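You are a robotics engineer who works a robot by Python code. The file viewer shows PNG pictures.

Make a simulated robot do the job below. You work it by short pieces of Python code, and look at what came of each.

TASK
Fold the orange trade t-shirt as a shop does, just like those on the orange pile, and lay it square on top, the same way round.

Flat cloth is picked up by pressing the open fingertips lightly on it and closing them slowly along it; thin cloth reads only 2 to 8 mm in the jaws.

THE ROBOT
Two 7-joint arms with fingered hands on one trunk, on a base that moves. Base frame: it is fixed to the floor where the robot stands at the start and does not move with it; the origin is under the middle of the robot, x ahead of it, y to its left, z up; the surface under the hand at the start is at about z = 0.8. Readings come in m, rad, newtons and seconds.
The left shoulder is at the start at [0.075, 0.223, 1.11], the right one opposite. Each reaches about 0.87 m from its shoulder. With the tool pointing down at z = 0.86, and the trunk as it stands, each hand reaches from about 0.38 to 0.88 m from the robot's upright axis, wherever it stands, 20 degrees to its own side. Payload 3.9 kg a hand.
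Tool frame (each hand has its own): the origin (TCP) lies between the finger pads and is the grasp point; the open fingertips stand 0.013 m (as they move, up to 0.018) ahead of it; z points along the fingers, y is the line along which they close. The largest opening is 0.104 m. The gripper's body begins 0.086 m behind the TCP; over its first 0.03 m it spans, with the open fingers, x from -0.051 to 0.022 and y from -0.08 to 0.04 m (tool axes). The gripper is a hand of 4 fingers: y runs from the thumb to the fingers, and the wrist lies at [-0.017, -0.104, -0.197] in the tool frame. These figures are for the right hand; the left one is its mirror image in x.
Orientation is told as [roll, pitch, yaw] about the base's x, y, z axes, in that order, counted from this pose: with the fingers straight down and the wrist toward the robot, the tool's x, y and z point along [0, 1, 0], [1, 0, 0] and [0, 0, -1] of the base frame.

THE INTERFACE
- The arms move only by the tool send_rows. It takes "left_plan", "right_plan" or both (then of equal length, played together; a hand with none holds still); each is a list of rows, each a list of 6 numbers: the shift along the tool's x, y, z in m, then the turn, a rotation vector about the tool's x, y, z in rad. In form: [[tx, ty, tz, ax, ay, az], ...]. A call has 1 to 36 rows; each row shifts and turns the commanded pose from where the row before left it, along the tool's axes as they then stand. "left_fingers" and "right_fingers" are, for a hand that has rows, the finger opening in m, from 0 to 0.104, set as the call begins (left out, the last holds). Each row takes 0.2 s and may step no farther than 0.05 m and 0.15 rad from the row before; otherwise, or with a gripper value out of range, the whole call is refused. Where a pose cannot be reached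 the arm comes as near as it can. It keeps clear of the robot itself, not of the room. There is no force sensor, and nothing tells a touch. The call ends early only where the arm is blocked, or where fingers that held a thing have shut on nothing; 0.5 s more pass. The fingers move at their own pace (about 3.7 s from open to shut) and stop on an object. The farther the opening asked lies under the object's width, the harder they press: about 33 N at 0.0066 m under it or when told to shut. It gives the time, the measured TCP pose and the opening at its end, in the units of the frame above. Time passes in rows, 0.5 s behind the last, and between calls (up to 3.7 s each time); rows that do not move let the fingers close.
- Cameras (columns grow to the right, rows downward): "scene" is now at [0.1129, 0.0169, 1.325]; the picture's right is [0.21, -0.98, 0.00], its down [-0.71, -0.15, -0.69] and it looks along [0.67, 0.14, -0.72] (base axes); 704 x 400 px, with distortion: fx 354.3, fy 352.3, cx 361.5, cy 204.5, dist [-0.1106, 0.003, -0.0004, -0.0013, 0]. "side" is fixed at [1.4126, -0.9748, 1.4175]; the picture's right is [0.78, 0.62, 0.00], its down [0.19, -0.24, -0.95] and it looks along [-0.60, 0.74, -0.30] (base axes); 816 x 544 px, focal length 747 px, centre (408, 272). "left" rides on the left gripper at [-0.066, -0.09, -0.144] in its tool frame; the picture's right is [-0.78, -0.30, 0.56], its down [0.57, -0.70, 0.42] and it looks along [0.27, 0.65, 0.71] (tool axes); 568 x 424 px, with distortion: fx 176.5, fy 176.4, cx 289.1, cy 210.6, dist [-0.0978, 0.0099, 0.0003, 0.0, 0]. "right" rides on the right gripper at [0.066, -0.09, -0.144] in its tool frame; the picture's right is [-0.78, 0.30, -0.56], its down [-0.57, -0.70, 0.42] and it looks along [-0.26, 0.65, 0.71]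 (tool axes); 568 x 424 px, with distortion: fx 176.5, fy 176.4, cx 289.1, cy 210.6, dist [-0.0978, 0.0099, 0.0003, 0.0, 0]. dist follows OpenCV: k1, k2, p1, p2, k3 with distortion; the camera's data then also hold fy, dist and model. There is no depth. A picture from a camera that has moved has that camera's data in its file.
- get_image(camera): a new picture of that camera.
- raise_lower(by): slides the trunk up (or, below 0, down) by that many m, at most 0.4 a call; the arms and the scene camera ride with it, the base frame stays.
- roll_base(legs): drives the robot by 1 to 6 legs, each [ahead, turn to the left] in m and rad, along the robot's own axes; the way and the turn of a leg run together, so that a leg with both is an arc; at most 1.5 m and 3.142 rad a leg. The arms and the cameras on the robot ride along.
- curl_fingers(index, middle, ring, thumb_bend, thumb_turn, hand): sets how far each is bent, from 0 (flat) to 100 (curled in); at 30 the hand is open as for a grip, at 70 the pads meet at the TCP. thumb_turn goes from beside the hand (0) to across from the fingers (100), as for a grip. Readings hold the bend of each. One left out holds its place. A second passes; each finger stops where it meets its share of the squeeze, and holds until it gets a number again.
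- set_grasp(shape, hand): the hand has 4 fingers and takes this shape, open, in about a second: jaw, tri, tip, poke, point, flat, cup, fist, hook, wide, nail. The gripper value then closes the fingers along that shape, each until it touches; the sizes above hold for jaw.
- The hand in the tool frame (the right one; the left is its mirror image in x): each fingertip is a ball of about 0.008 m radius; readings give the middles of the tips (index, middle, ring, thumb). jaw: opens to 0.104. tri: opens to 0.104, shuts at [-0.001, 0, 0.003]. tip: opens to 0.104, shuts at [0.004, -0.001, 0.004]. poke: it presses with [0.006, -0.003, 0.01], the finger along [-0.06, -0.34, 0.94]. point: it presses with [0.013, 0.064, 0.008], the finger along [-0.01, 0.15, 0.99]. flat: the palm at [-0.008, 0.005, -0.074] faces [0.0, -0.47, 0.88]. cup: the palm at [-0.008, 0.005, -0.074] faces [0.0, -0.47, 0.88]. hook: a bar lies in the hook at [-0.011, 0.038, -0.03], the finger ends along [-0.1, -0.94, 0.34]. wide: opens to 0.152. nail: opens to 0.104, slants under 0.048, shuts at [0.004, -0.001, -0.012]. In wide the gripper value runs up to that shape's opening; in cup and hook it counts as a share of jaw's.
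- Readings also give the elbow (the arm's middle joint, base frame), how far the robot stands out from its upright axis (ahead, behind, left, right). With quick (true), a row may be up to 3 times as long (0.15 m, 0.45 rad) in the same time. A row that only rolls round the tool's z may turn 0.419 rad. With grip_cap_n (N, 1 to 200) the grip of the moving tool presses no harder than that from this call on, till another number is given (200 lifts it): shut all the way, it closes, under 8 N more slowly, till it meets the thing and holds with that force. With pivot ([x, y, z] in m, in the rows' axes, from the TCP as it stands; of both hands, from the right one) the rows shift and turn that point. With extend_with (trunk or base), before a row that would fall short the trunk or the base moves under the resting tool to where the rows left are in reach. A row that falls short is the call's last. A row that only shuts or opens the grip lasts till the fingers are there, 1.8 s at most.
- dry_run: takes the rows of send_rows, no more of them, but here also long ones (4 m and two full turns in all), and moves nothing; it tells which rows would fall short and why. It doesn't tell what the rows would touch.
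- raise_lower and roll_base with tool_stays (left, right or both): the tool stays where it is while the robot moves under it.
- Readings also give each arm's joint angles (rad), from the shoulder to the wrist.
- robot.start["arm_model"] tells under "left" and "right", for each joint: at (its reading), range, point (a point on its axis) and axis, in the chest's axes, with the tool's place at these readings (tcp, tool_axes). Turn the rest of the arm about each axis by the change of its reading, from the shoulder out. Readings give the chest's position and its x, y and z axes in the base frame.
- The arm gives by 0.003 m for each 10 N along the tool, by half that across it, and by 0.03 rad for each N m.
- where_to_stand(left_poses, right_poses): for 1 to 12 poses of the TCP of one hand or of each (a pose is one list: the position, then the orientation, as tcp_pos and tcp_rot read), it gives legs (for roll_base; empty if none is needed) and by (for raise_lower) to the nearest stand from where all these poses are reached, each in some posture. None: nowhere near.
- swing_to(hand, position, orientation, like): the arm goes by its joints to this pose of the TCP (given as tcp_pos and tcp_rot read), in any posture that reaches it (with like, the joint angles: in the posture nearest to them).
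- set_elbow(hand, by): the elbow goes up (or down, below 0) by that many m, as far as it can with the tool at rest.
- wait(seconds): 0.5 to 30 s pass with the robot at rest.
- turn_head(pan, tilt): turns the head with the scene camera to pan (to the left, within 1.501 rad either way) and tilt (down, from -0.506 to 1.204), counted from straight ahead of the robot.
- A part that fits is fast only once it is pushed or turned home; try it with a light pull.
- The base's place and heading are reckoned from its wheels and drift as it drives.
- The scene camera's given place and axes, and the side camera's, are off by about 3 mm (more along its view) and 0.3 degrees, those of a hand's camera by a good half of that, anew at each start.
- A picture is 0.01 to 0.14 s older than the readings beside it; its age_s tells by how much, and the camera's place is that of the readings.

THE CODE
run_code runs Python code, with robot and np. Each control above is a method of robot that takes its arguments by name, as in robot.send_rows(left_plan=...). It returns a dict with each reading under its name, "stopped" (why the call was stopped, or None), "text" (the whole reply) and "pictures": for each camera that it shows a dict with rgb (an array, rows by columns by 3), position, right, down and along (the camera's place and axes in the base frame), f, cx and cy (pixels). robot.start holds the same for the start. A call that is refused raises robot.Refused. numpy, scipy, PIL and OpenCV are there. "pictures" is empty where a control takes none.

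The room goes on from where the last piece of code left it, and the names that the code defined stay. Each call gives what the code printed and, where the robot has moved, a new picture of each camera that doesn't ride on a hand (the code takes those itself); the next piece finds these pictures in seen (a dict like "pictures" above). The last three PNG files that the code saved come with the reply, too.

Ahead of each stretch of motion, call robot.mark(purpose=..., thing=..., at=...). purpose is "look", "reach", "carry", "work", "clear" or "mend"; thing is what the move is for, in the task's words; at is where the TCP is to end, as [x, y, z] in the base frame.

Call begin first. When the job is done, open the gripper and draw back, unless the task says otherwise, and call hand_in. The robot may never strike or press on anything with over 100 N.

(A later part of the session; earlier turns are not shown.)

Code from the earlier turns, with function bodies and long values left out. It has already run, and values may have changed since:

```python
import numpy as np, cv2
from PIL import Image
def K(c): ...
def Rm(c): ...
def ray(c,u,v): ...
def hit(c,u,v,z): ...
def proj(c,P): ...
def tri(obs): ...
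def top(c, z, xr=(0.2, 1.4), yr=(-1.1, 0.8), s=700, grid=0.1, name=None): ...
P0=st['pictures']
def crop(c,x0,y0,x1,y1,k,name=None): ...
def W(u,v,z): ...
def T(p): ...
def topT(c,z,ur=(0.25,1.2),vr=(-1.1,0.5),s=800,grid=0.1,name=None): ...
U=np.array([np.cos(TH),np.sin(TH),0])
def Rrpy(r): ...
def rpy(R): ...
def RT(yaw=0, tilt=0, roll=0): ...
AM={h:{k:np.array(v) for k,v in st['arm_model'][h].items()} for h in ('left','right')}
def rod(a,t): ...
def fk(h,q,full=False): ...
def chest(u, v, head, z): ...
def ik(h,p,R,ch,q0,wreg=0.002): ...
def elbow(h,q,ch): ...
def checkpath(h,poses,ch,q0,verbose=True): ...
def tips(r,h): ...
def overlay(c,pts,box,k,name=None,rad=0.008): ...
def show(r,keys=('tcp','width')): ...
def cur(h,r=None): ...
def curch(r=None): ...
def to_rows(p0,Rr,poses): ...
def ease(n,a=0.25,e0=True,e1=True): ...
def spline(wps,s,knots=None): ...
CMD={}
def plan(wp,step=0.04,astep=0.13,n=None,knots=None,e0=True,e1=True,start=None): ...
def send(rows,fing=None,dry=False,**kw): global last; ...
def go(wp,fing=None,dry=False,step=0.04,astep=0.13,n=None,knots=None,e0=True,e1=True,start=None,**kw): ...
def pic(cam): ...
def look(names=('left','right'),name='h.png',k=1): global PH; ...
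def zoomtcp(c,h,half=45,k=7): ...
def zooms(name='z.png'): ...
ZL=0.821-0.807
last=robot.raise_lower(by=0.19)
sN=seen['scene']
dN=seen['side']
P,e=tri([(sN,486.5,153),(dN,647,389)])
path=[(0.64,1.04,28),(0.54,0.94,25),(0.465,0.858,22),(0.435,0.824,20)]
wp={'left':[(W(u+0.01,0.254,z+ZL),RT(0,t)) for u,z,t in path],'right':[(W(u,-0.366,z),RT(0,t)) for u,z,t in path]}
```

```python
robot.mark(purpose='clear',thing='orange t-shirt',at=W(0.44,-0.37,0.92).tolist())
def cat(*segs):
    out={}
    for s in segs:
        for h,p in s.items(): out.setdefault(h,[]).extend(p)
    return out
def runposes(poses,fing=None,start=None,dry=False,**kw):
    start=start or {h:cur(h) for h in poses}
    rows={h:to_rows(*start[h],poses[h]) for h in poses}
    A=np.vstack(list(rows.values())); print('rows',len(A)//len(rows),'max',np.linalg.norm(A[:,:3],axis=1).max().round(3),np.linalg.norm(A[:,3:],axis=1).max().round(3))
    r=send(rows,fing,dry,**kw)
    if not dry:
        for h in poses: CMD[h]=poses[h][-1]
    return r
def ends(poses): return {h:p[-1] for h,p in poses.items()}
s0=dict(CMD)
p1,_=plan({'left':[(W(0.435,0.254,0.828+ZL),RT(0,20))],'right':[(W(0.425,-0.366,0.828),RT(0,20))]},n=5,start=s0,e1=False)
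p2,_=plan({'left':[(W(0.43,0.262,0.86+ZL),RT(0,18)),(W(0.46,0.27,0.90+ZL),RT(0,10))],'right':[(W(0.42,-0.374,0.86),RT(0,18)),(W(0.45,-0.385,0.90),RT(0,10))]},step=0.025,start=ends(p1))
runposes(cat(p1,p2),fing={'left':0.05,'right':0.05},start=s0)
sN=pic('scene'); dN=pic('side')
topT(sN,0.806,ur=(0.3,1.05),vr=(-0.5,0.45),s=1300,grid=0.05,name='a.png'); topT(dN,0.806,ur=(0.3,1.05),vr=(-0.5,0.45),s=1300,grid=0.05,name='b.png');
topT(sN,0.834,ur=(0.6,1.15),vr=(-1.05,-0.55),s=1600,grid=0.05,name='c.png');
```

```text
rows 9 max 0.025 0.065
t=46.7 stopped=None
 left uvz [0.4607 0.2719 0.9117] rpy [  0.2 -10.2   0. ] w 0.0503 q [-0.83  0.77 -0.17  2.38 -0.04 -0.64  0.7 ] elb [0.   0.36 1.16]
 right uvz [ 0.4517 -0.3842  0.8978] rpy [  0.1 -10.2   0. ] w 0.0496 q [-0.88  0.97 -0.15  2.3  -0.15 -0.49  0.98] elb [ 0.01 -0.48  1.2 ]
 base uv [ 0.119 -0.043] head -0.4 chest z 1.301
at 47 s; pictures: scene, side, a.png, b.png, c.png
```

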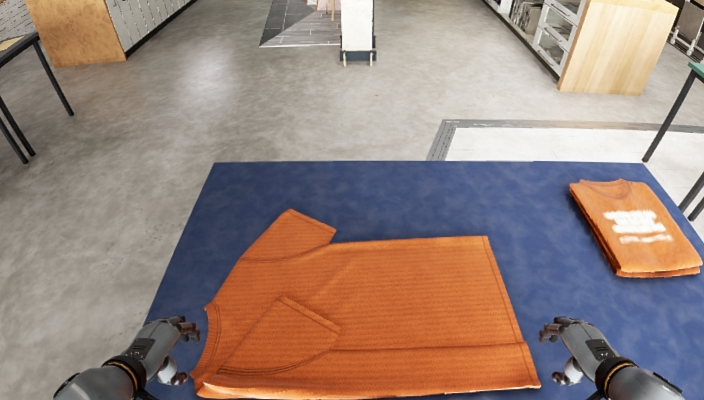

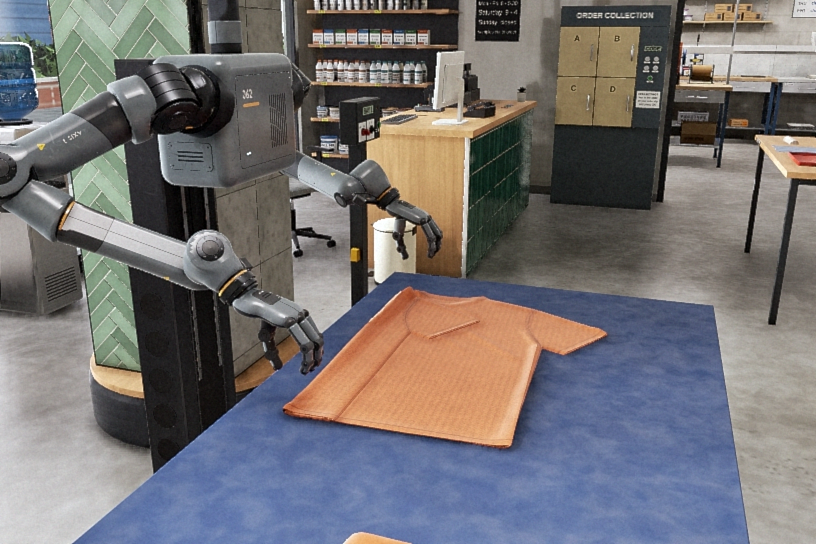

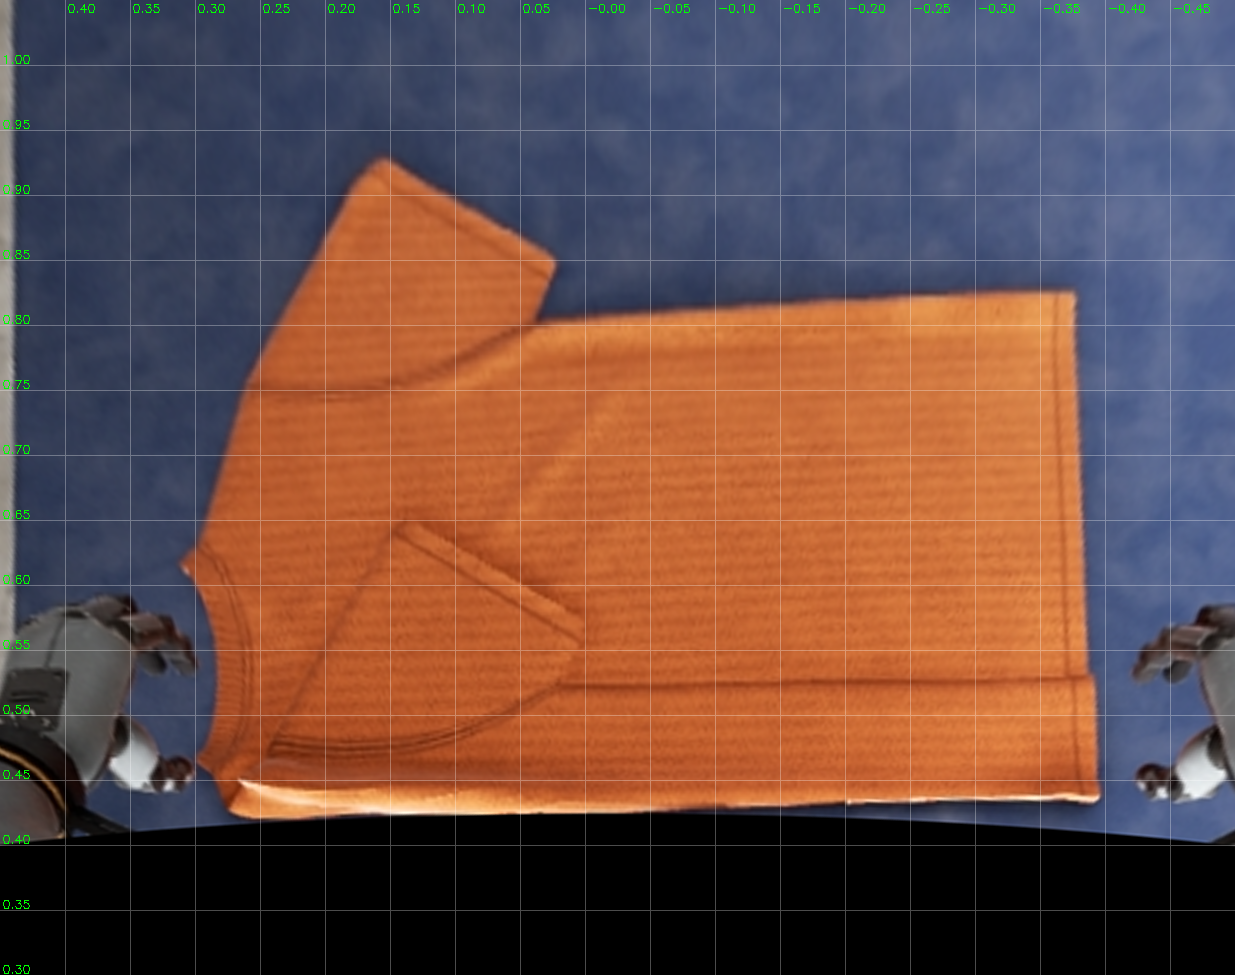

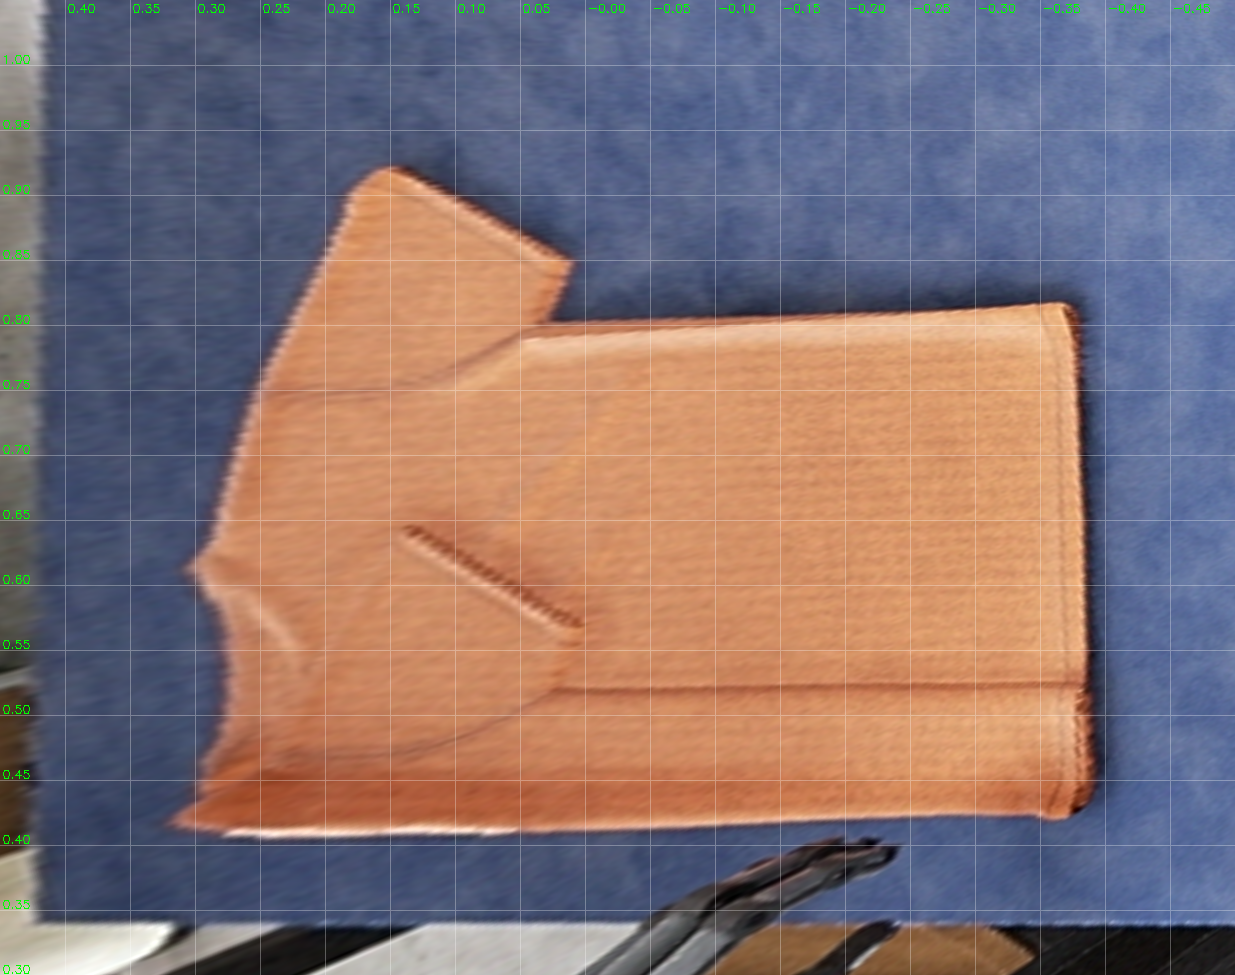

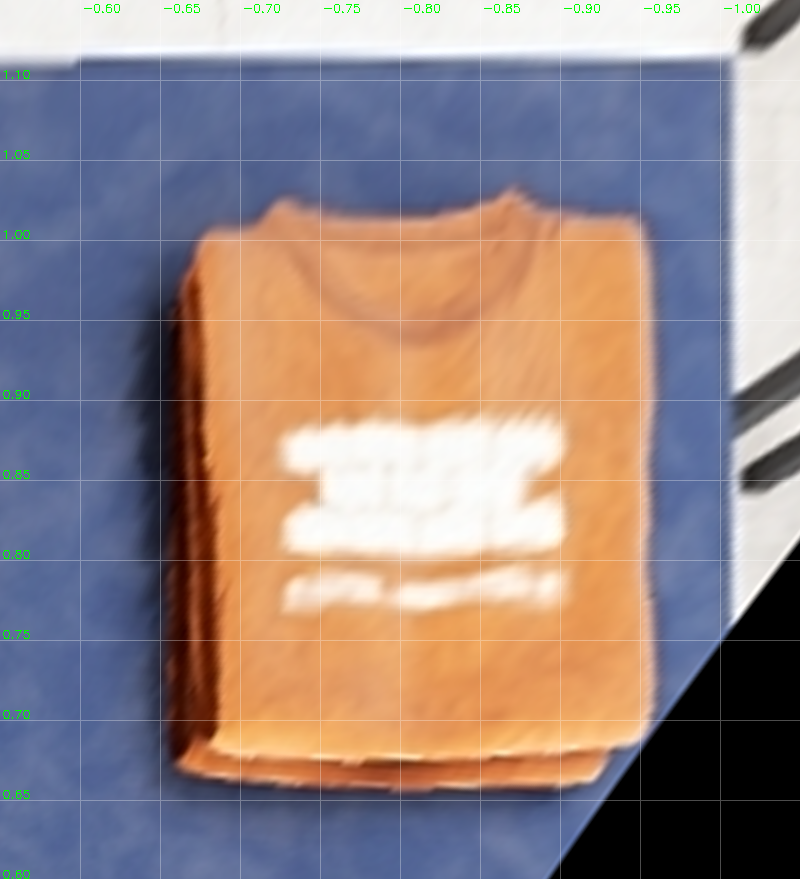

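```python
for zt in (1.30,1.23):
    ch=chest(0.119,-0.043,-0.4,zt); print(zt)
    checkpath('left',[(W(0.7,0.2,0.93),RT()),(W(0.908,0.158,0.82),RT()),(W(0.69,0.15,0.99),RT(0,10)),(W(0.49,0.14,0.85),RT(0,25))],ch,last['left_joint angles'])
    checkpath('right',[(W(0.65,-0.35,0.92),RT()),(W(0.80,-0.345,0.805),RT()),(W(0.70,-0.35,0.90),RT(0,10)),(W(0.61,-0.35,0.83),RT(0,25))],ch,last['right_joint angles'])
wp={'left':[(W(0.75,0.19,0.92),RT()),(W(0.908,0.158,0.815),RT())],'right':[(W(0.70,-0.355,0.895),RT()),(W(0.80,-0.345,0.805),RT())]}
go(wp,dry=True);
```

```text
1.3
l [0.7  0.2  0.93] err 0.000 0.00 [ 0.18  0.61 -0.39  1.88  0.3  -1.22  0.6 ] elb [0.27 0.33 1.06]
l [0.91 0.16 0.82] err 0.016 0.02 [ 1.14  0.27 -1.82  0.36  1.48 -0.37  0.66] elb [0.47 0.18 1.18]
l [0.69 0.15 0.99] err 0.000 0.00 [ 0.83  1.31 -1.34  2.14  0.26 -0.96  1.56] elb [0.34 0.43 1.26]
l [0.49 0.14 0.85] err 0.000 0.00 [ 0.26  1.2  -1.57  2.08 -0.92 -1.19  2.15] elb [0.25 0.44 1.17]
r [ 0.65 -0.35  0.92] err 0.000 0.00 [ 0.02  0.94 -0.41  2.02  0.44 -1.03  0.71] elb [ 0.22 -0.49  1.12]
r [ 0.8  -0.34  0.8 ] err 0.000 0.00 [ 0.52  0.56 -0.64  1.08  0.49 -0.7   0.5 ] elb [ 0.36 -0.39  1.09]
r [ 0.7  -0.35  0.9 ] err 0.000 0.00 [ 0.04  0.75 -0.39  1.83  0.24 -0.84  0.65] elb [ 0.23 -0.45  1.08]
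r [ 0.61 -0.35  0.83] err 0.000 0.00 [-0.4   0.36 -0.21  1.81 -0.2  -0.31  0.52] elb [ 0.09 -0.36  1.04]
1.23
l [0.7  0.2  0.93] err 0.000 0.00 [ 0.26  0.69 -0.35  2.01  0.41 -1.37  0.63] elb [0.29 0.35 1.02]
l [0.91 0.16 0.82] err 0.000 0.00 [ 1.    0.29 -0.72  0.53  0.61 -0.73  0.45] elb [0.46 0.19 1.1 ]
l [0.69 0.15 0.99] err 0.000 0.00 [ 0.25  0.62 -0.39  2.18  0.2  -1.43  0.71] elb [0.29 0.33 1.  ]
l [0.49 0.14 0.85] err 0.000 0.00 [-0.58  0.86 -0.67  2.28 -0.95 -0.77  1.49] elb [0.06 0.38 1.06]
r [ 0.65 -0.35  0.92] err 0.000 0.00 [ 0.08  1.12 -0.37  2.15  0.61 -1.11  0.79] elb [ 0.23 -0.52  1.1 ]
r [ 0.8  -0.34  0.8 ] err 0.000 0.00 [ 0.53  0.71 -0.65  1.32  0.56 -0.86  0.57] elb [ 0.35 -0.43  1.05]
r [ 0.7  -0.35  0.9 ] err 0.000 0.00 [ 0.09  0.92 -0.38  1.99  0.36 -0.96  0.73] elb [ 0.24 -0.49  1.05]
r [ 0.61 -0.35  0.83] err 0.000 0.00 [-0.42  0.55 -0.24  2.03 -0.19 -0.48  0.69] elb [ 0.09 -0.41  0.99]
rows 17
DRY left hand would fall short: row 16, 17 (row 16: the arm is stretched; short by 0.017 m and 0.0 rad; the last pose is in reach with the trunk moved by -0.1 m; with extend_with the robot looks for a place from which the rows are in reach)
left fingertips at the last pose, as now bent (base frame): [[0.835, 0.455, 0.812], [0.828, 0.475, 0.812], [0.821, 0.495, 0.816], [0.769, 0.442, 0.813]]
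right fingertips at the last pose, as now bent (base frame): [[0.898, -0.034, 0.801], [0.905, -0.054, 0.801], [0.912, -0.074, 0.805], [0.838, -0.066, 0.802]]
at 47 s; pictures: scene, side
```

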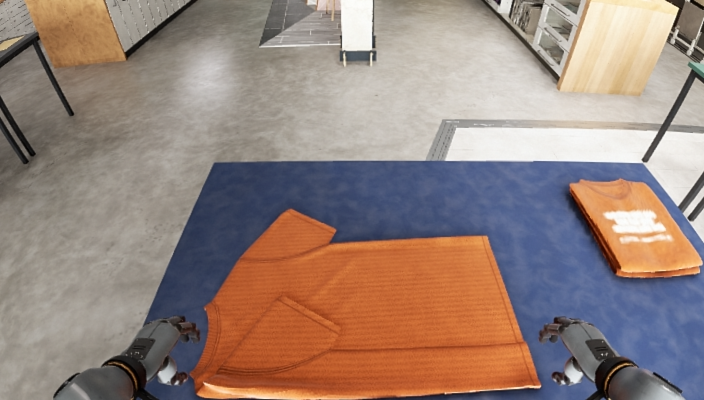

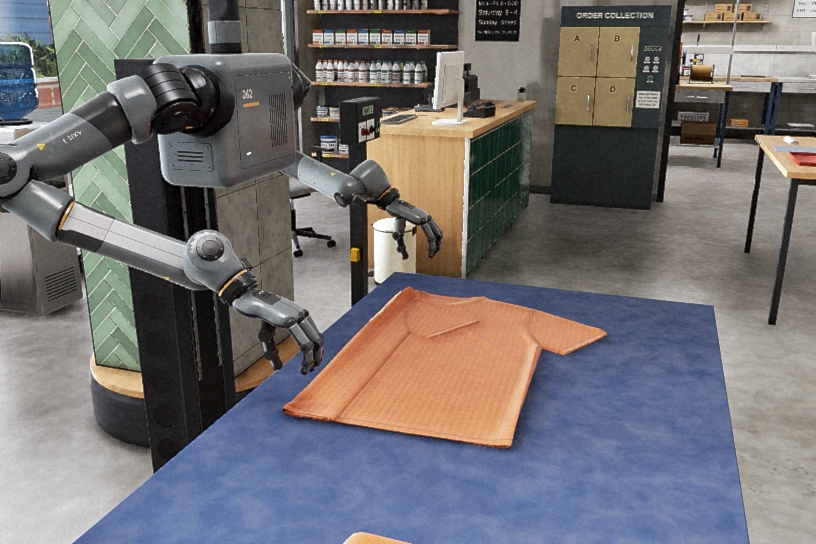

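```python
robot.mark(purpose='reach',thing='orange t-shirt far sleeve tip and hem corner',at=W(0.905,0.155,0.82).tolist())
wp={'left':[(W(0.70,0.205,0.935),RT()),(W(0.905,0.157,0.94),RT())],'right':[(W(0.65,-0.36,0.92),RT()),(W(0.80,-0.345,0.93),RT())]}
r=go(wp,dry=True,step=0.045)
if 'every row' in r['text']:
    go(wp,fing={'left':0.042,'right':0.042},step=0.045)
    last=robot.raise_lower(by=-0.09); show(last)
    hl=pic('left'); hr=pic('right')
    a=topT(hl,0.813,ur=(0.7,1.05),vr=(-0.02,0.30),s=2000,grid=0.025); b=topT(hr,0.803,ur=(0.6,0.95),vr=(-0.47,-0.15),s=2000,grid=0.025)
    Image.fromarray(np.hstack([a,b])).save('b.png')
    def ovtips(name='a.png'):
        pts=np.vstack([tips(last,'left'),tips(last,'right')]); out=[]
        for cam in ('side','scene'):
            c=pic(cam); row=[]
            for h in ('left','right'):
                uv=proj(c,cur(h)[0])[0]; H_,W_=c['rgb'].shape[:2]
                x0=int(np.clip(uv[0]-45,0,W_-90)); y0=int(np.clip(uv[1]-30,0,H_-60))
                row.append(overlay(c,pts,(x0,y0,x0+90,y0+60),7))
            out.append(np.hstack(row))
        Image.fromarray(np.vstack(out)).save(name)
        print(np.round([T(p) for p in pts],3))
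    ovtips()
```

```text
rows 14
DRY every row is in reach
left fingertips at the last pose, as now bent (base frame): [[0.833, 0.454, 0.937], [0.826, 0.474, 0.937], [0.819, 0.494, 0.941], [0.766, 0.441, 0.938]]
right fingertips at the last pose, as now bent (base frame): [[0.897, -0.034, 0.926], [0.904, -0.054, 0.926], [0.911, -0.073, 0.93], [0.838, -0.066, 0.927]]
rows 14
t=50.8 stopped=None
 left uvz [0.9042 0.1554 0.9405] rpy [-0.1 -0.2 -0.3] w 0.0411 q [ 1.02  0.32 -0.65  0.62  0.58 -0.84  0.43] elb [0.47 0.2  1.18]
 right uvz [ 0.7998 -0.3458  0.9286] rpy [0. 0. 0.] w 0.0425 q [ 0.6   0.8  -0.7   1.39  0.65 -0.92  0.6 ] elb [ 0.37 -0.44  1.14]
 base uv [ 0.119 -0.043] head -0.4 chest z 1.301
t=52.5 stopped=None
 left uvz [0.9045 0.1553 0.8514] rpy [-0.1 -0.3 -0.3] w 0.0411 q [ 1.02  0.32 -0.67  0.63  0.59 -0.83  0.44] elb [0.47 0.2  1.09]
 right uvz [ 0.7998 -0.3465  0.8404] rpy [ 0.  -0.1  0. ] w 0.0425 q [ 0.61  0.81 -0.7   1.39  0.66 -0.92  0.61] elb [ 0.37 -0.44  1.06]
 base uv [ 0.119 -0.043] head -0.4 chest z 1.211
[[ 0.932  0.146  0.847]
 [ 0.933  0.166  0.847]
 [ 0.933  0.187  0.851]
 [ 0.875  0.156  0.848]
 [ 0.829 -0.338  0.837]
 [ 0.829 -0.357  0.837]
 [ 0.829 -0.378  0.84 ]
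 [ 0.77  -0.346  0.839]]
at 52 s; pictures: scene, side, b.png, a.png
```

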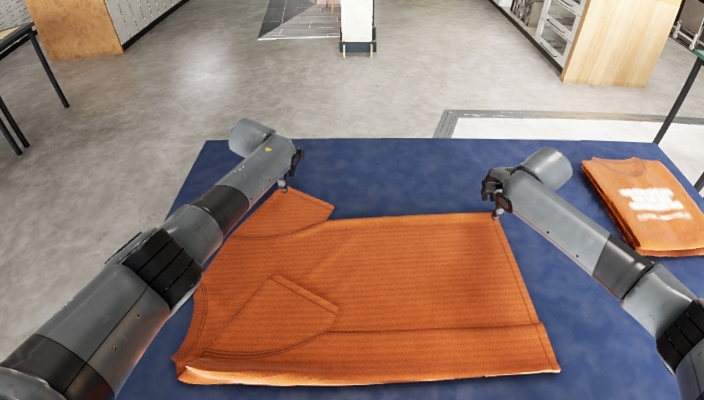

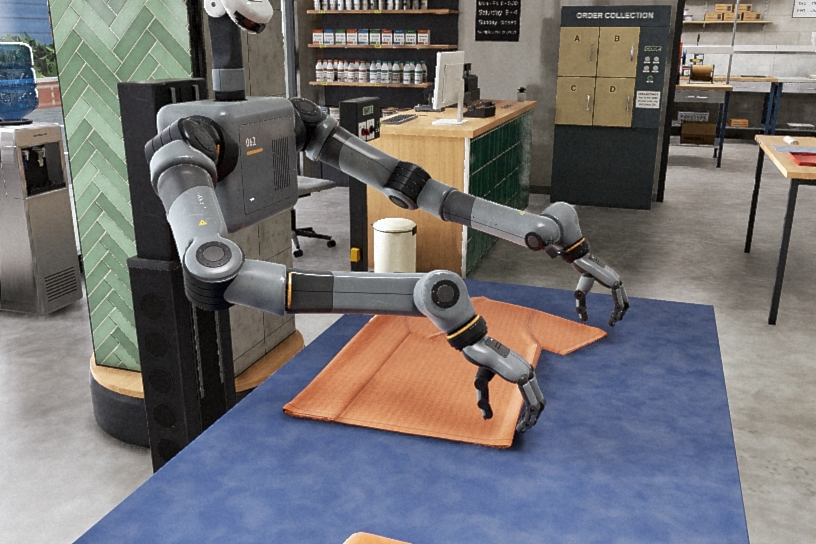

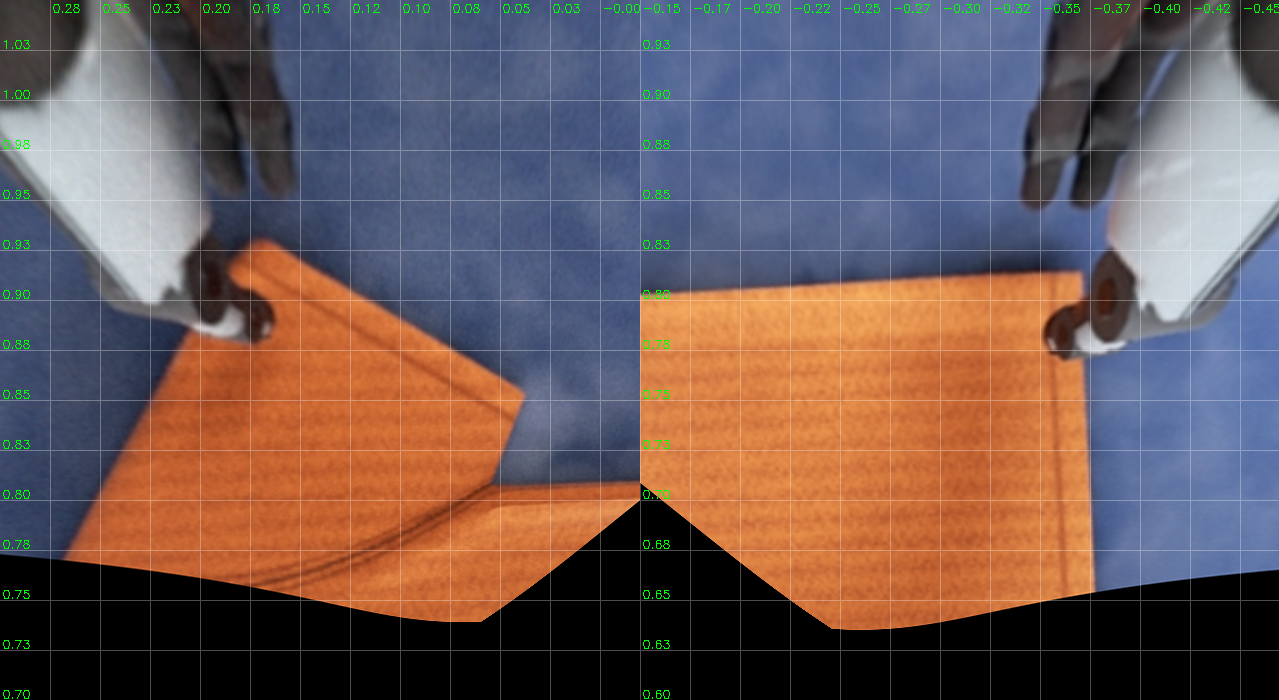

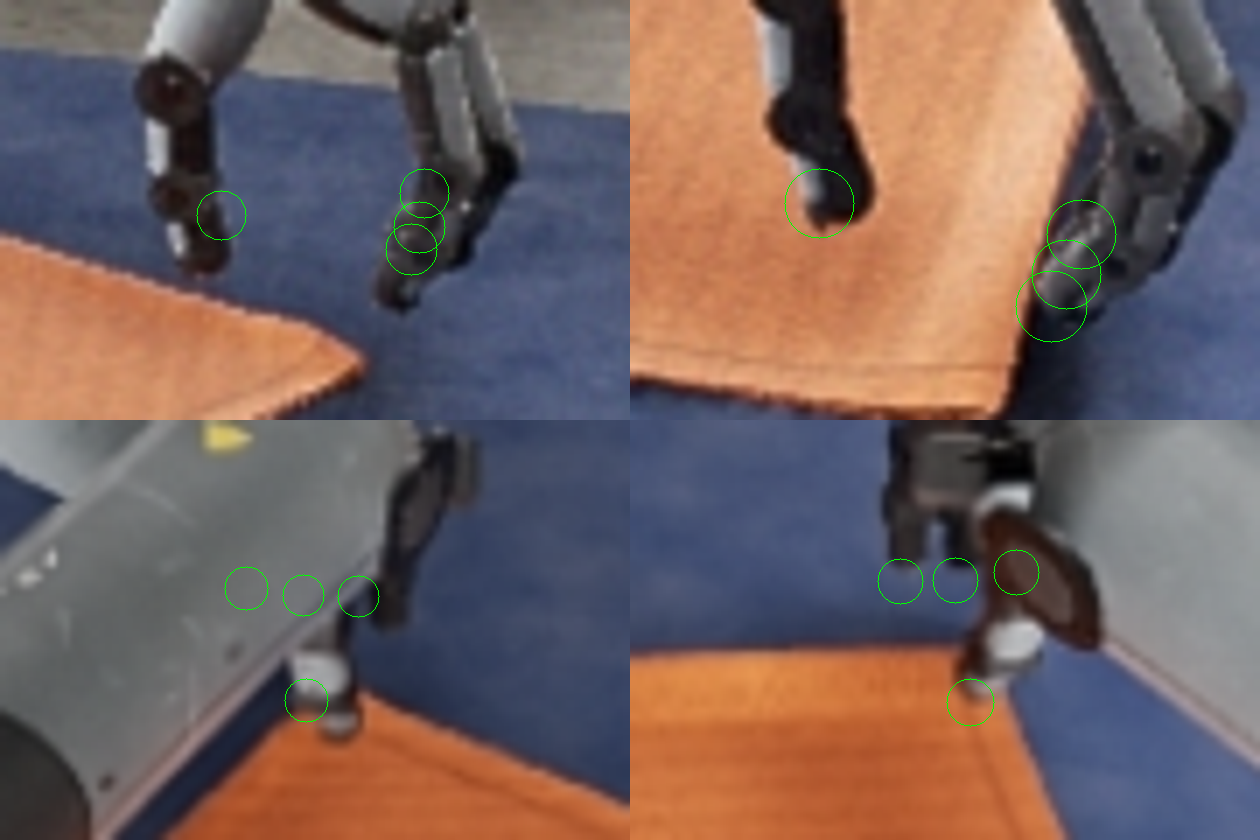

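```python
go({'left':[(W(0.907,0.164,0.835),RT()),(W(0.907,0.164,0.8165),RT())],'right':[(W(0.797,-0.343,0.825),RT()),(W(0.797,-0.343,0.803),RT())]},n=5)
dl=T(last['left_tcp_pos'])[2]-0.8165; dr=T(last['right_tcp_pos'])[2]-0.803; print('give',dl,dr)
if 0.002<dl<0.008 and 0.002<dr<0.008:
    s0=dict(CMD)
    poses={h:[(s0[h][0]-U*0.018*min(1,(i+1)/7),s0[h][1]) for i in range(9)] for h in s0}
    runposes(poses,fing={'left':0.0,'right':0.0},start=s0)
    print(last['left_fingertips'],last['right_fingertips'])
zooms()
```

```text
rows 5
t=53.9 stopped=None
 left uvz [0.9047 0.1631 0.8217] rpy [-0.1 -0.7  0.2] w 0.0411 q [ 1.08  0.25 -0.7   0.39  0.66 -0.7   0.37] elb [0.47 0.18 1.1 ]
 right uvz [ 0.7969 -0.3419  0.8069] rpy [ 0.  -0.1  0. ] w 0.0422 q [ 0.59  0.76 -0.73  1.32  0.62 -0.86  0.61] elb [ 0.37 -0.43  1.04]
 base uv [ 0.119 -0.043] head -0.4 chest z 1.212
give 0.005199999999999982 0.0038999999999999035
rows 9 max 0.003 0.0
t=56.2 stopped=None
 left uvz [0.8895 0.1616 0.8213] rpy [-0.1 -0.2  0.1] w 0.0000 q [ 0.94  0.33 -0.66  0.68  0.55 -0.81  0.47] elb [0.45 0.21 1.07]
 right uvz [ 0.7795 -0.3419  0.8073] rpy [ 0.1 -0.3 -0. ] w 0.0000 q [ 0.53  0.8  -0.71  1.41  0.59 -0.87  0.65] elb [ 0.35 -0.45  1.04]
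 base uv [ 0.119 -0.043] head -0.4 chest z 1.211
[[-0.0072, 0.0038, 0.0046], [0.0115, 0.0031, 0.0056], [0.0292, -0.0003, -0.0004], [0.001, -0.0101, 0.0034]] [[0.0069, 0.0052, 0.0045], [-0.0114, 0.0041, 0.0045], [-0.0296, -0.0003, 0.0006], [-0.0002, -0.0118, 0.0028]]
at 57 s; pictures: scene, side, z.png
```

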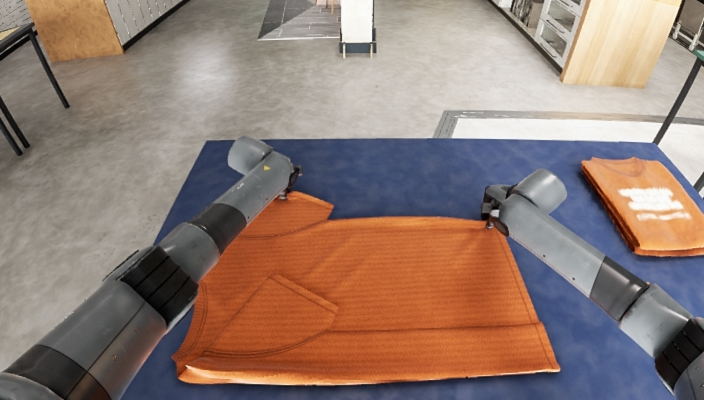

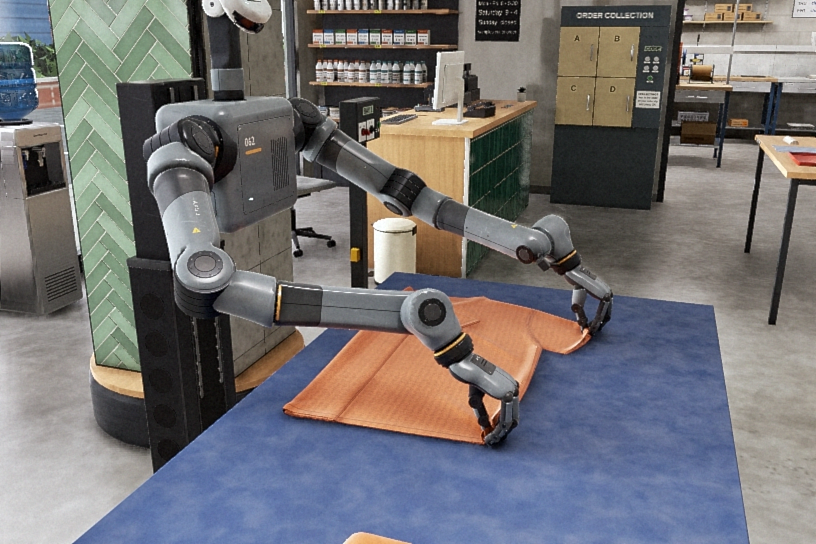

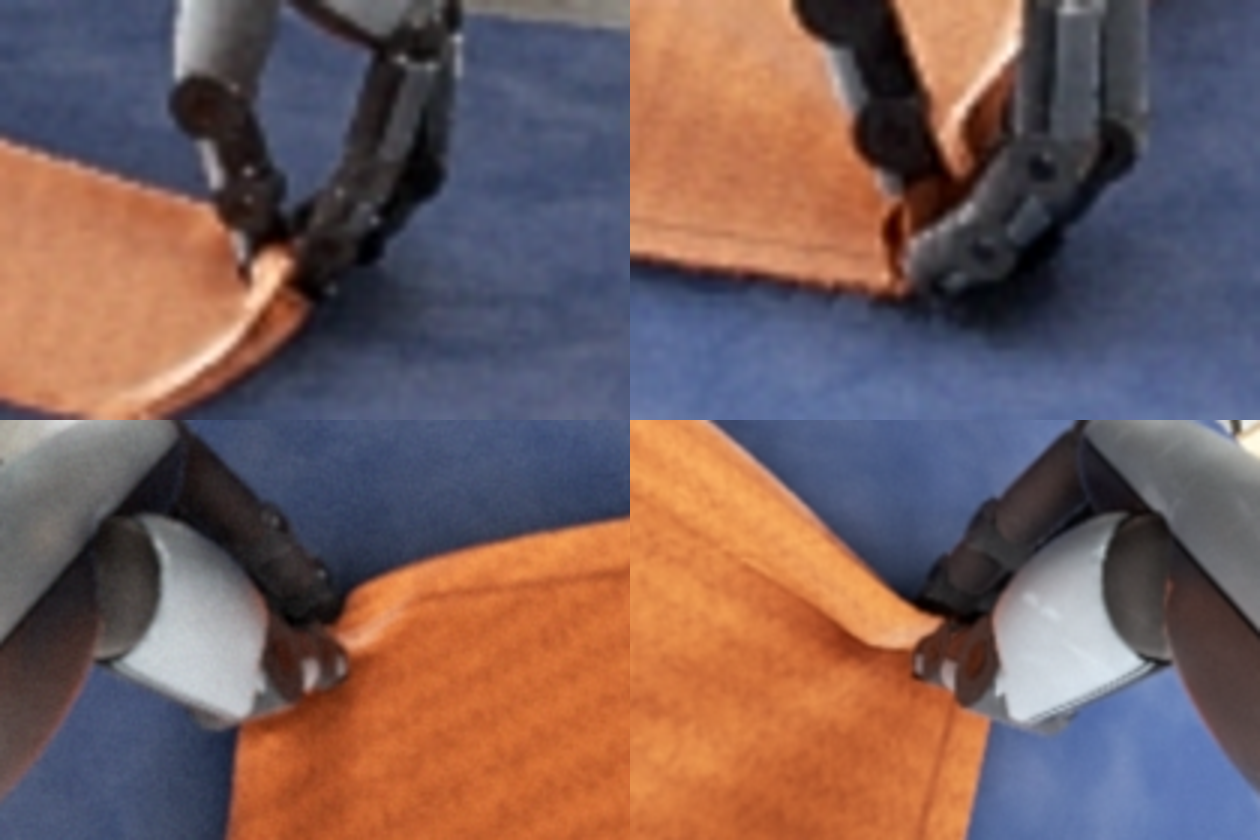

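```python
robot.mark(purpose='work',thing='orange t-shirt: fold the second side in',at=W(0.50,0.149,0.845).tolist())
def arc(a0,a1,n,A,B,peak,t0,t1,yaw=(0,0),e0=True,e1=True):
    A=np.array(A);B=np.array(B); out=[]
    for s in ease(n,e0=e0,e1=e1):
        a=np.radians(a0+(a1-a0)*s); f=(1-np.cos(a))/2
        p=A+(B-A)*f; p[2]+=peak*np.sin(a)
        out.append((W(*p),RT(yaw[0]+(yaw[1]-yaw[0])*a/np.pi,t0+(t1-t0)*a/np.pi)))
    return out
AL=(0.889,0.162,0.821); BL=(0.50,0.149,0.846); AR=(0.779,-0.342,0.807); BR=(0.625,-0.348,0.827)
poses={'left':arc(0,158,22,AL,BL,0.15,0,22),'right':arc(0,158,22,AR,BR,0.066,0,22)}
r=runposes(poses,start=dict(CMD),dry=True)
if 'every row' in r['text']:
    runposes(poses,start=dict(CMD))
    sN=pic('scene'); dN=pic('side')
    topT(sN,0.812,ur=(0.35,0.85),vr=(-0.45,0.4),s=1500,grid=0.05,name='a.png'); crop(dN,260,230,600,470,4,'b.png')
```

```text
rows 22 max 0.03 0.019
DRY left hand would fall short: row 18, 19, 20, 21, 22 (row 18: the arm would meet the robot's body; short by 0.019 m and 0.017 rad; another posture of the arm reaches the last pose; with extend_with the robot looks for a place from which the rows are in reach)
left fingertips at the last pose, as now bent (base frame): [[0.44, 0.31, 0.9], [0.435, 0.327, 0.899], [0.424, 0.342, 0.902], [0.426, 0.313, 0.897]]
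right fingertips at the last pose, as now bent (base frame): [[0.714, -0.104, 0.849], [0.719, -0.121, 0.849], [0.72, -0.139, 0.85], [0.704, -0.115, 0.846]]
at 57 s; pictures: scene, side
```

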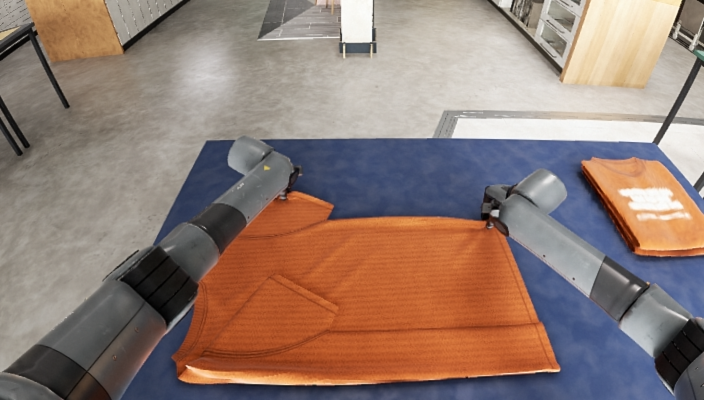

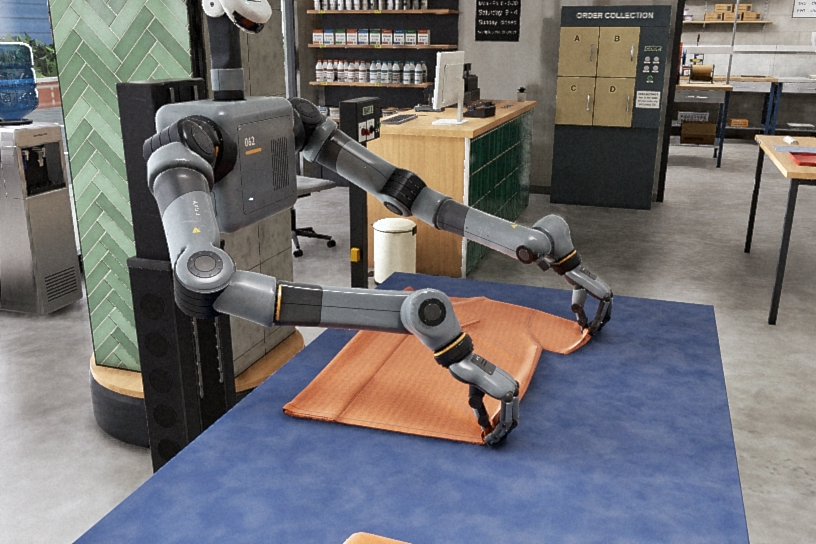

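```python
for t1,yw in ((10,0),(0,0),(15,-20),(5,-15),(-10,0)):
    poses={'left':arc(0,180,24,AL,BL,0.15,0,t1,yaw=(0,yw)),'right':arc(0,180,24,AR,BR,0.066,0,22)}
    rows={h:to_rows(*CMD[h],poses[h]) for h in poses}
    r=robot.dry_run(left_plan=rows['left'],right_plan=rows['right']); print(t1,yw,r['text'].split('\n')[0][:250])
```

```text
10 0 left hand would fall short: row 19, 20 (row 19: the arm would meet the robot's body; short by 0.025 m and 0.017 rad; another posture of the arm reaches the last pose; with extend_with the robot looks for a place from which the rows are in reach)
0 0 every row is in reach
15 -20 left hand would fall short: row 17, 18, 19, 20, 21 (row 17: the arm would meet the robot's body; short by 0.009 m and 0.0 rad; another posture of the arm reaches the last pose; with extend_with the robot looks for a place from which the rows are in r
5 -15 left hand would fall short: row 19, 20 (row 19: the arm would meet the robot's body; short by 0.025 m and 0.017 rad; another posture of the arm reaches the last pose; with extend_with the robot looks for a place from which the rows are in reach)
-10 0 every row is in reach
at 57 s; pictures: scene, side
```

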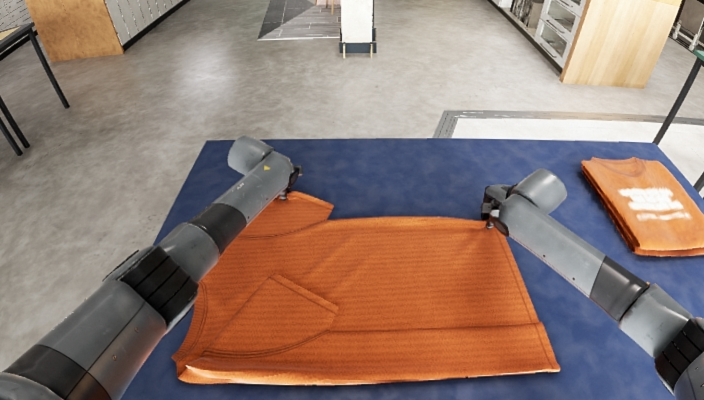

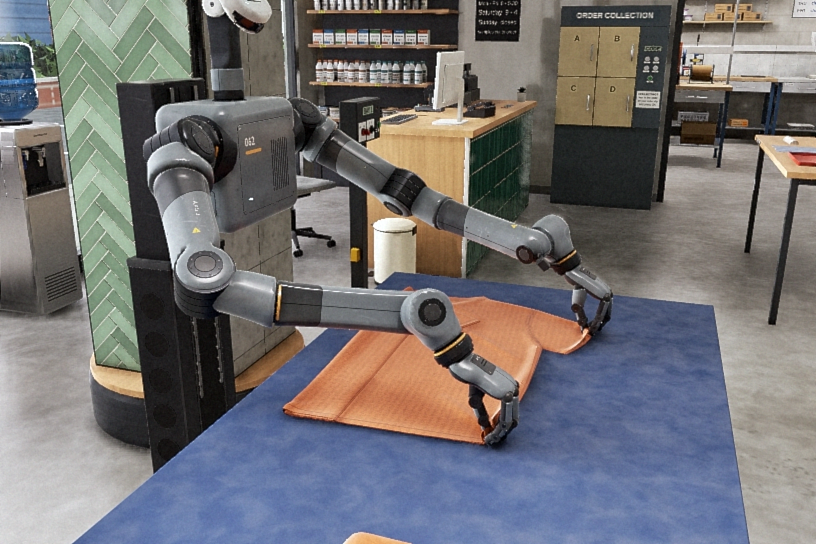

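```python
import time
def segd(p1,q1,p2,q2):
    s=np.linspace(0,1,9)[:,None]; A=p1+(q1-p1)*s; B=p2+(q2-p2)*s
    return np.linalg.norm(A[:,None]-B[None],axis=2).min()
def caps(h,q):
    p,R,pts,ax=fk(h,q,True); sx=1 if h=='right' else -1
    cam=p+R@np.array([0.066*sx,-0.09,-0.144]); palm=p+R@np.array([-0.012*sx,-0.02,-0.09])
    return [(pts[1],pts[3],0.055),(pts[3],pts[5],0.045),(pts[5],palm,0.045),(palm,p,0.04),(cam,cam,0.025)]
def bodyd(h,q):
    d=9
    for i,(a,b,r) in enumerate(caps(h,q)):
        s=np.linspace(0.7 if i==0 else 0,1,7)[:,None]; P=a+(b-a)*s
        for lo_,hi_ in (((-0.1,-0.15,-0.17),(0.12,0.15,0.08)),((-0.22,-0.12,-0.9),(-0.05,0.12,0.15)),((-0.03,-0.08,0.08),(0.14,0.08,0.3))):
            e=np.maximum(np.maximum(np.array(lo_)-P,P-np.array(hi_)),0); d=min(d,np.linalg.norm(e,axis=1).min()-r)
    return d
def armd(ql,qr):
    return min(segd(a,b,c,d)-r-s for a,b,r in caps('left',ql) for c,d,s in caps('right',qr))
# closed-form-ish sweep of the redundancy: many seeds with different elbow heights
SEEDS=[np.array(x) for x in ([0.5,0.7,-0.3,1.8,0.5,-1.3,0.5],[0.9,1.4,-1.1,1.8,0.8,-0.9,1.2],[1.3,0.9,-1.5,1.5,1.0,-1.0,0.8])]
def best(h,p,R,ch):
    out=[]
    for s in SEEDS:
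        q,ep,er=ik(h,p,R,ch,s)
        lo_,hi_=AM[h]['range'].T
        if ep<0.003 and er<0.02: out.append((q,min(np.minimum(q-lo_,hi_-q)),bodyd(h,q)))
    return out
def pair(pl,Rl,pr,Rr,ch):
    L=best('left',pl,Rl,ch); Rr_=best('right',pr,Rr,ch)
    if not L or not Rr_: return ('L ' if not L else '')+('R ' if not Rr_ else '')+'unreach'
    b=max(((min(a[2],c[2],armd(a[0],c[0]),a[1]/4,c[1]/4),a,c) for a in L for c in Rr_),key=lambda x:x[0])
    return 'ok %.3f (lim %.2f %.2f body %.2f %.2f arm %.2f)'%(b[0],b[1][1],b[2][1],b[1][2],b[2][2],armd(b[1][0],b[2][0]))
t=time.time()
for (bu,bv) in ((0.05,-0.04),(0.05,0.12)):
  for zt in (1.25,):
    for hd in (-45,-25):
        for yl,yr in ((-90,-90),(-90,0),(-90,90)):
            print('hem',bu,bv,zt,hd,yl,yr,pair(W(0.665,-0.36,0.82),RT(yl),W(0.465,-0.36,0.81),RT(yr),chest(bu,bv,hd,zt)))
    for hd in (-10,15,35):
        for yl,yr in ((-90,-90),(-90,-45),(-90,0),(-90,90)):
            print('col',bu,bv,zt,hd,yl,yr,pair(W(0.665,0.24,0.83),RT(yl),W(0.465,0.24,0.82),RT(yr),chest(bu,bv,hd,zt)))
print(time.time()-t)
print('stool',T(hit(P0['right'],400,412,0)),T(hit(P0['right'],390,358,0.45)))
```

```text
hem 0.05 -0.04 1.25 -45 -90 -90 ok 0.019 (lim 0.93 0.27 body 0.12 0.03 arm 0.02)
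hem 0.05 -0.04 1.25 -45 -90 0 ok 0.120 (lim 0.93 0.84 body 0.12 0.14 arm 0.12)
hem 0.05 -0.04 1.25 -45 -90 90 ok 0.106 (lim 0.93 0.59 body 0.12 0.11 arm 0.11)
hem 0.05 -0.04 1.25 -25 -90 -90 ok 0.018 (lim 0.50 0.17 body 0.11 0.03 arm 0.02)
hem 0.05 -0.04 1.25 -25 -90 0 ok 0.114 (lim 0.50 0.59 body 0.11 0.12 arm 0.12)
hem 0.05 -0.04 1.25 -25 -90 90 ok 0.106 (lim 0.50 0.46 body 0.11 0.12 arm 0.11)
col 0.05 -0.04 1.25 -10 -90 -90 R unreach
col 0.05 -0.04 1.25 -10 -90 -45 R unreach
col 0.05 -0.04 1.25 -10 -90 0 R unreach
col 0.05 -0.04 1.25 -10 -90 90 ok 0.036 (lim 0.46 0.14 body 0.15 0.07 arm 0.08)
col 0.05 -0.04 1.25 15 -90 -90 L R unreach
col 0.05 -0.04 1.25 15 -90 -45 L unreach
col 0.05 -0.04 1.25 15 -90 0 L unreach
col 0.05 -0.04 1.25 15 -90 90 L unreach
col 0.05 -0.04 1.25 35 -90 -90 L R unreach
col 0.05 -0.04 1.25 35 -90 -45 L unreach
col 0.05 -0.04 1.25 35 -90 0 L unreach
col 0.05 -0.04 1.25 35 -90 90 L unreach
hem 0.05 0.12 1.25 -45 -90 -90 L unreach
hem 0.05 0.12 1.25 -45 -90 0 L unreach
hem 0.05 0.12 1.25 -45 -90 90 L R unreach
hem 0.05 0.12 1.25 -25 -90 -90 L unreach
hem 0.05 0.12 1.25 -25 -90 0 L unreach
hem 0.05 0.12 1.25 -25 -90 90 L unreach
col 0.05 0.12 1.25 -10 -90 -90 R unreach
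col 0.05 0.12 1.25 -10 -90 -45 ok 0.049 (lim 0.93 0.20 body 0.17 0.07 arm 0.08)
col 0.05 0.12 1.25 -10 -90 0 ok 0.090 (lim 0.93 0.51 body 0.17 0.09 arm 0.12)
col 0.05 0.12 1.25 -10 -90 90 ok 0.106 (lim 0.62 0.71 body 0.13 0.12 arm 0.11)
col 0.05 0.12 1.25 15 -90 -90 R unreach
col 0.05 0.12 1.25 15 -90 -45 ok 0.010 (lim 0.36 0.04 body 0.11 0.11 arm 0.03)
col 0.05 0.12 1.25 15 -90 0 ok 0.091 (lim 0.37 0.38 body 0.11 0.12 arm 0.09)
col 0.05 0.12 1.25 15 -90 90 ok 0.094 (lim 0.37 0.53 body 0.11 0.12 arm 0.10)
col 0.05 0.12 1.25 35 -90 -90 L R unreach
col 0.05 0.12 1.25 35 -90 -45 L unreach
col 0.05 0.12 1.25 35 -90 0 L unreach
col 0.05 0.12 1.25 35 -90 90 L unreach
18.361856937408447
stool [-0.62111524 -2.35144874  0.        ] [ 0.04679857 -1.52195047  0.45      ]
at 57 s; pictures: none, as the robot has not moved
```

```python
poses={'left':arc(0,160,22,AL,BL,0.15,0,0),'right':arc(0,160,22,AR,BR,0.066,0,22)}
r=runposes(poses,start=dict(CMD),dry=True)
if 'every row' in r['text']:
    runposes(poses,start=dict(CMD))
    sN=pic('scene'); dN=pic('side')
    topT(sN,0.812,ur=(0.35,0.85),vr=(-0.45,0.4),s=1500,grid=0.05,name='a.png'); crop(dN,260,230,600,470,4,'b.png')
    topT(dN,0.812,ur=(0.35,0.85),vr=(-0.45,0.4),s=1500,grid=0.05,name='c.png')
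```

```text
rows 22 max 0.03 0.019
DRY every row is in reach
left fingertips at the last pose, as now bent (base frame): [[0.437, 0.308, 0.894], [0.431, 0.325, 0.893], [0.421, 0.341, 0.897], [0.422, 0.311, 0.895]]
right fingertips at the last pose, as now bent (base frame): [[0.713, -0.104, 0.847], [0.718, -0.121, 0.847], [0.72, -0.14, 0.848], [0.703, -0.116, 0.845]]
rows 22 max 0.03 0.019
t=62.3 stopped=None
 left uvz [0.5119 0.1489 0.8987] rpy [-0.2  0.2  0.1] w 0.0000 q [-0.33  0.2  -0.4   2.48 -0.15 -1.51  0.34] elb [0.12 0.22 0.93]
 right uvz [ 0.63   -0.3458  0.8498] rpy [ -0.3 -19.3   0.2] w 0.0000 q [-0.22  0.96 -0.41  2.07 -0.08 -0.68  1.03] elb [ 0.16 -0.5   1.03]
 base uv [ 0.119 -0.043] head -0.4 chest z 1.212
at 63 s; pictures: scene, side, a.png, b.png, c.png
```

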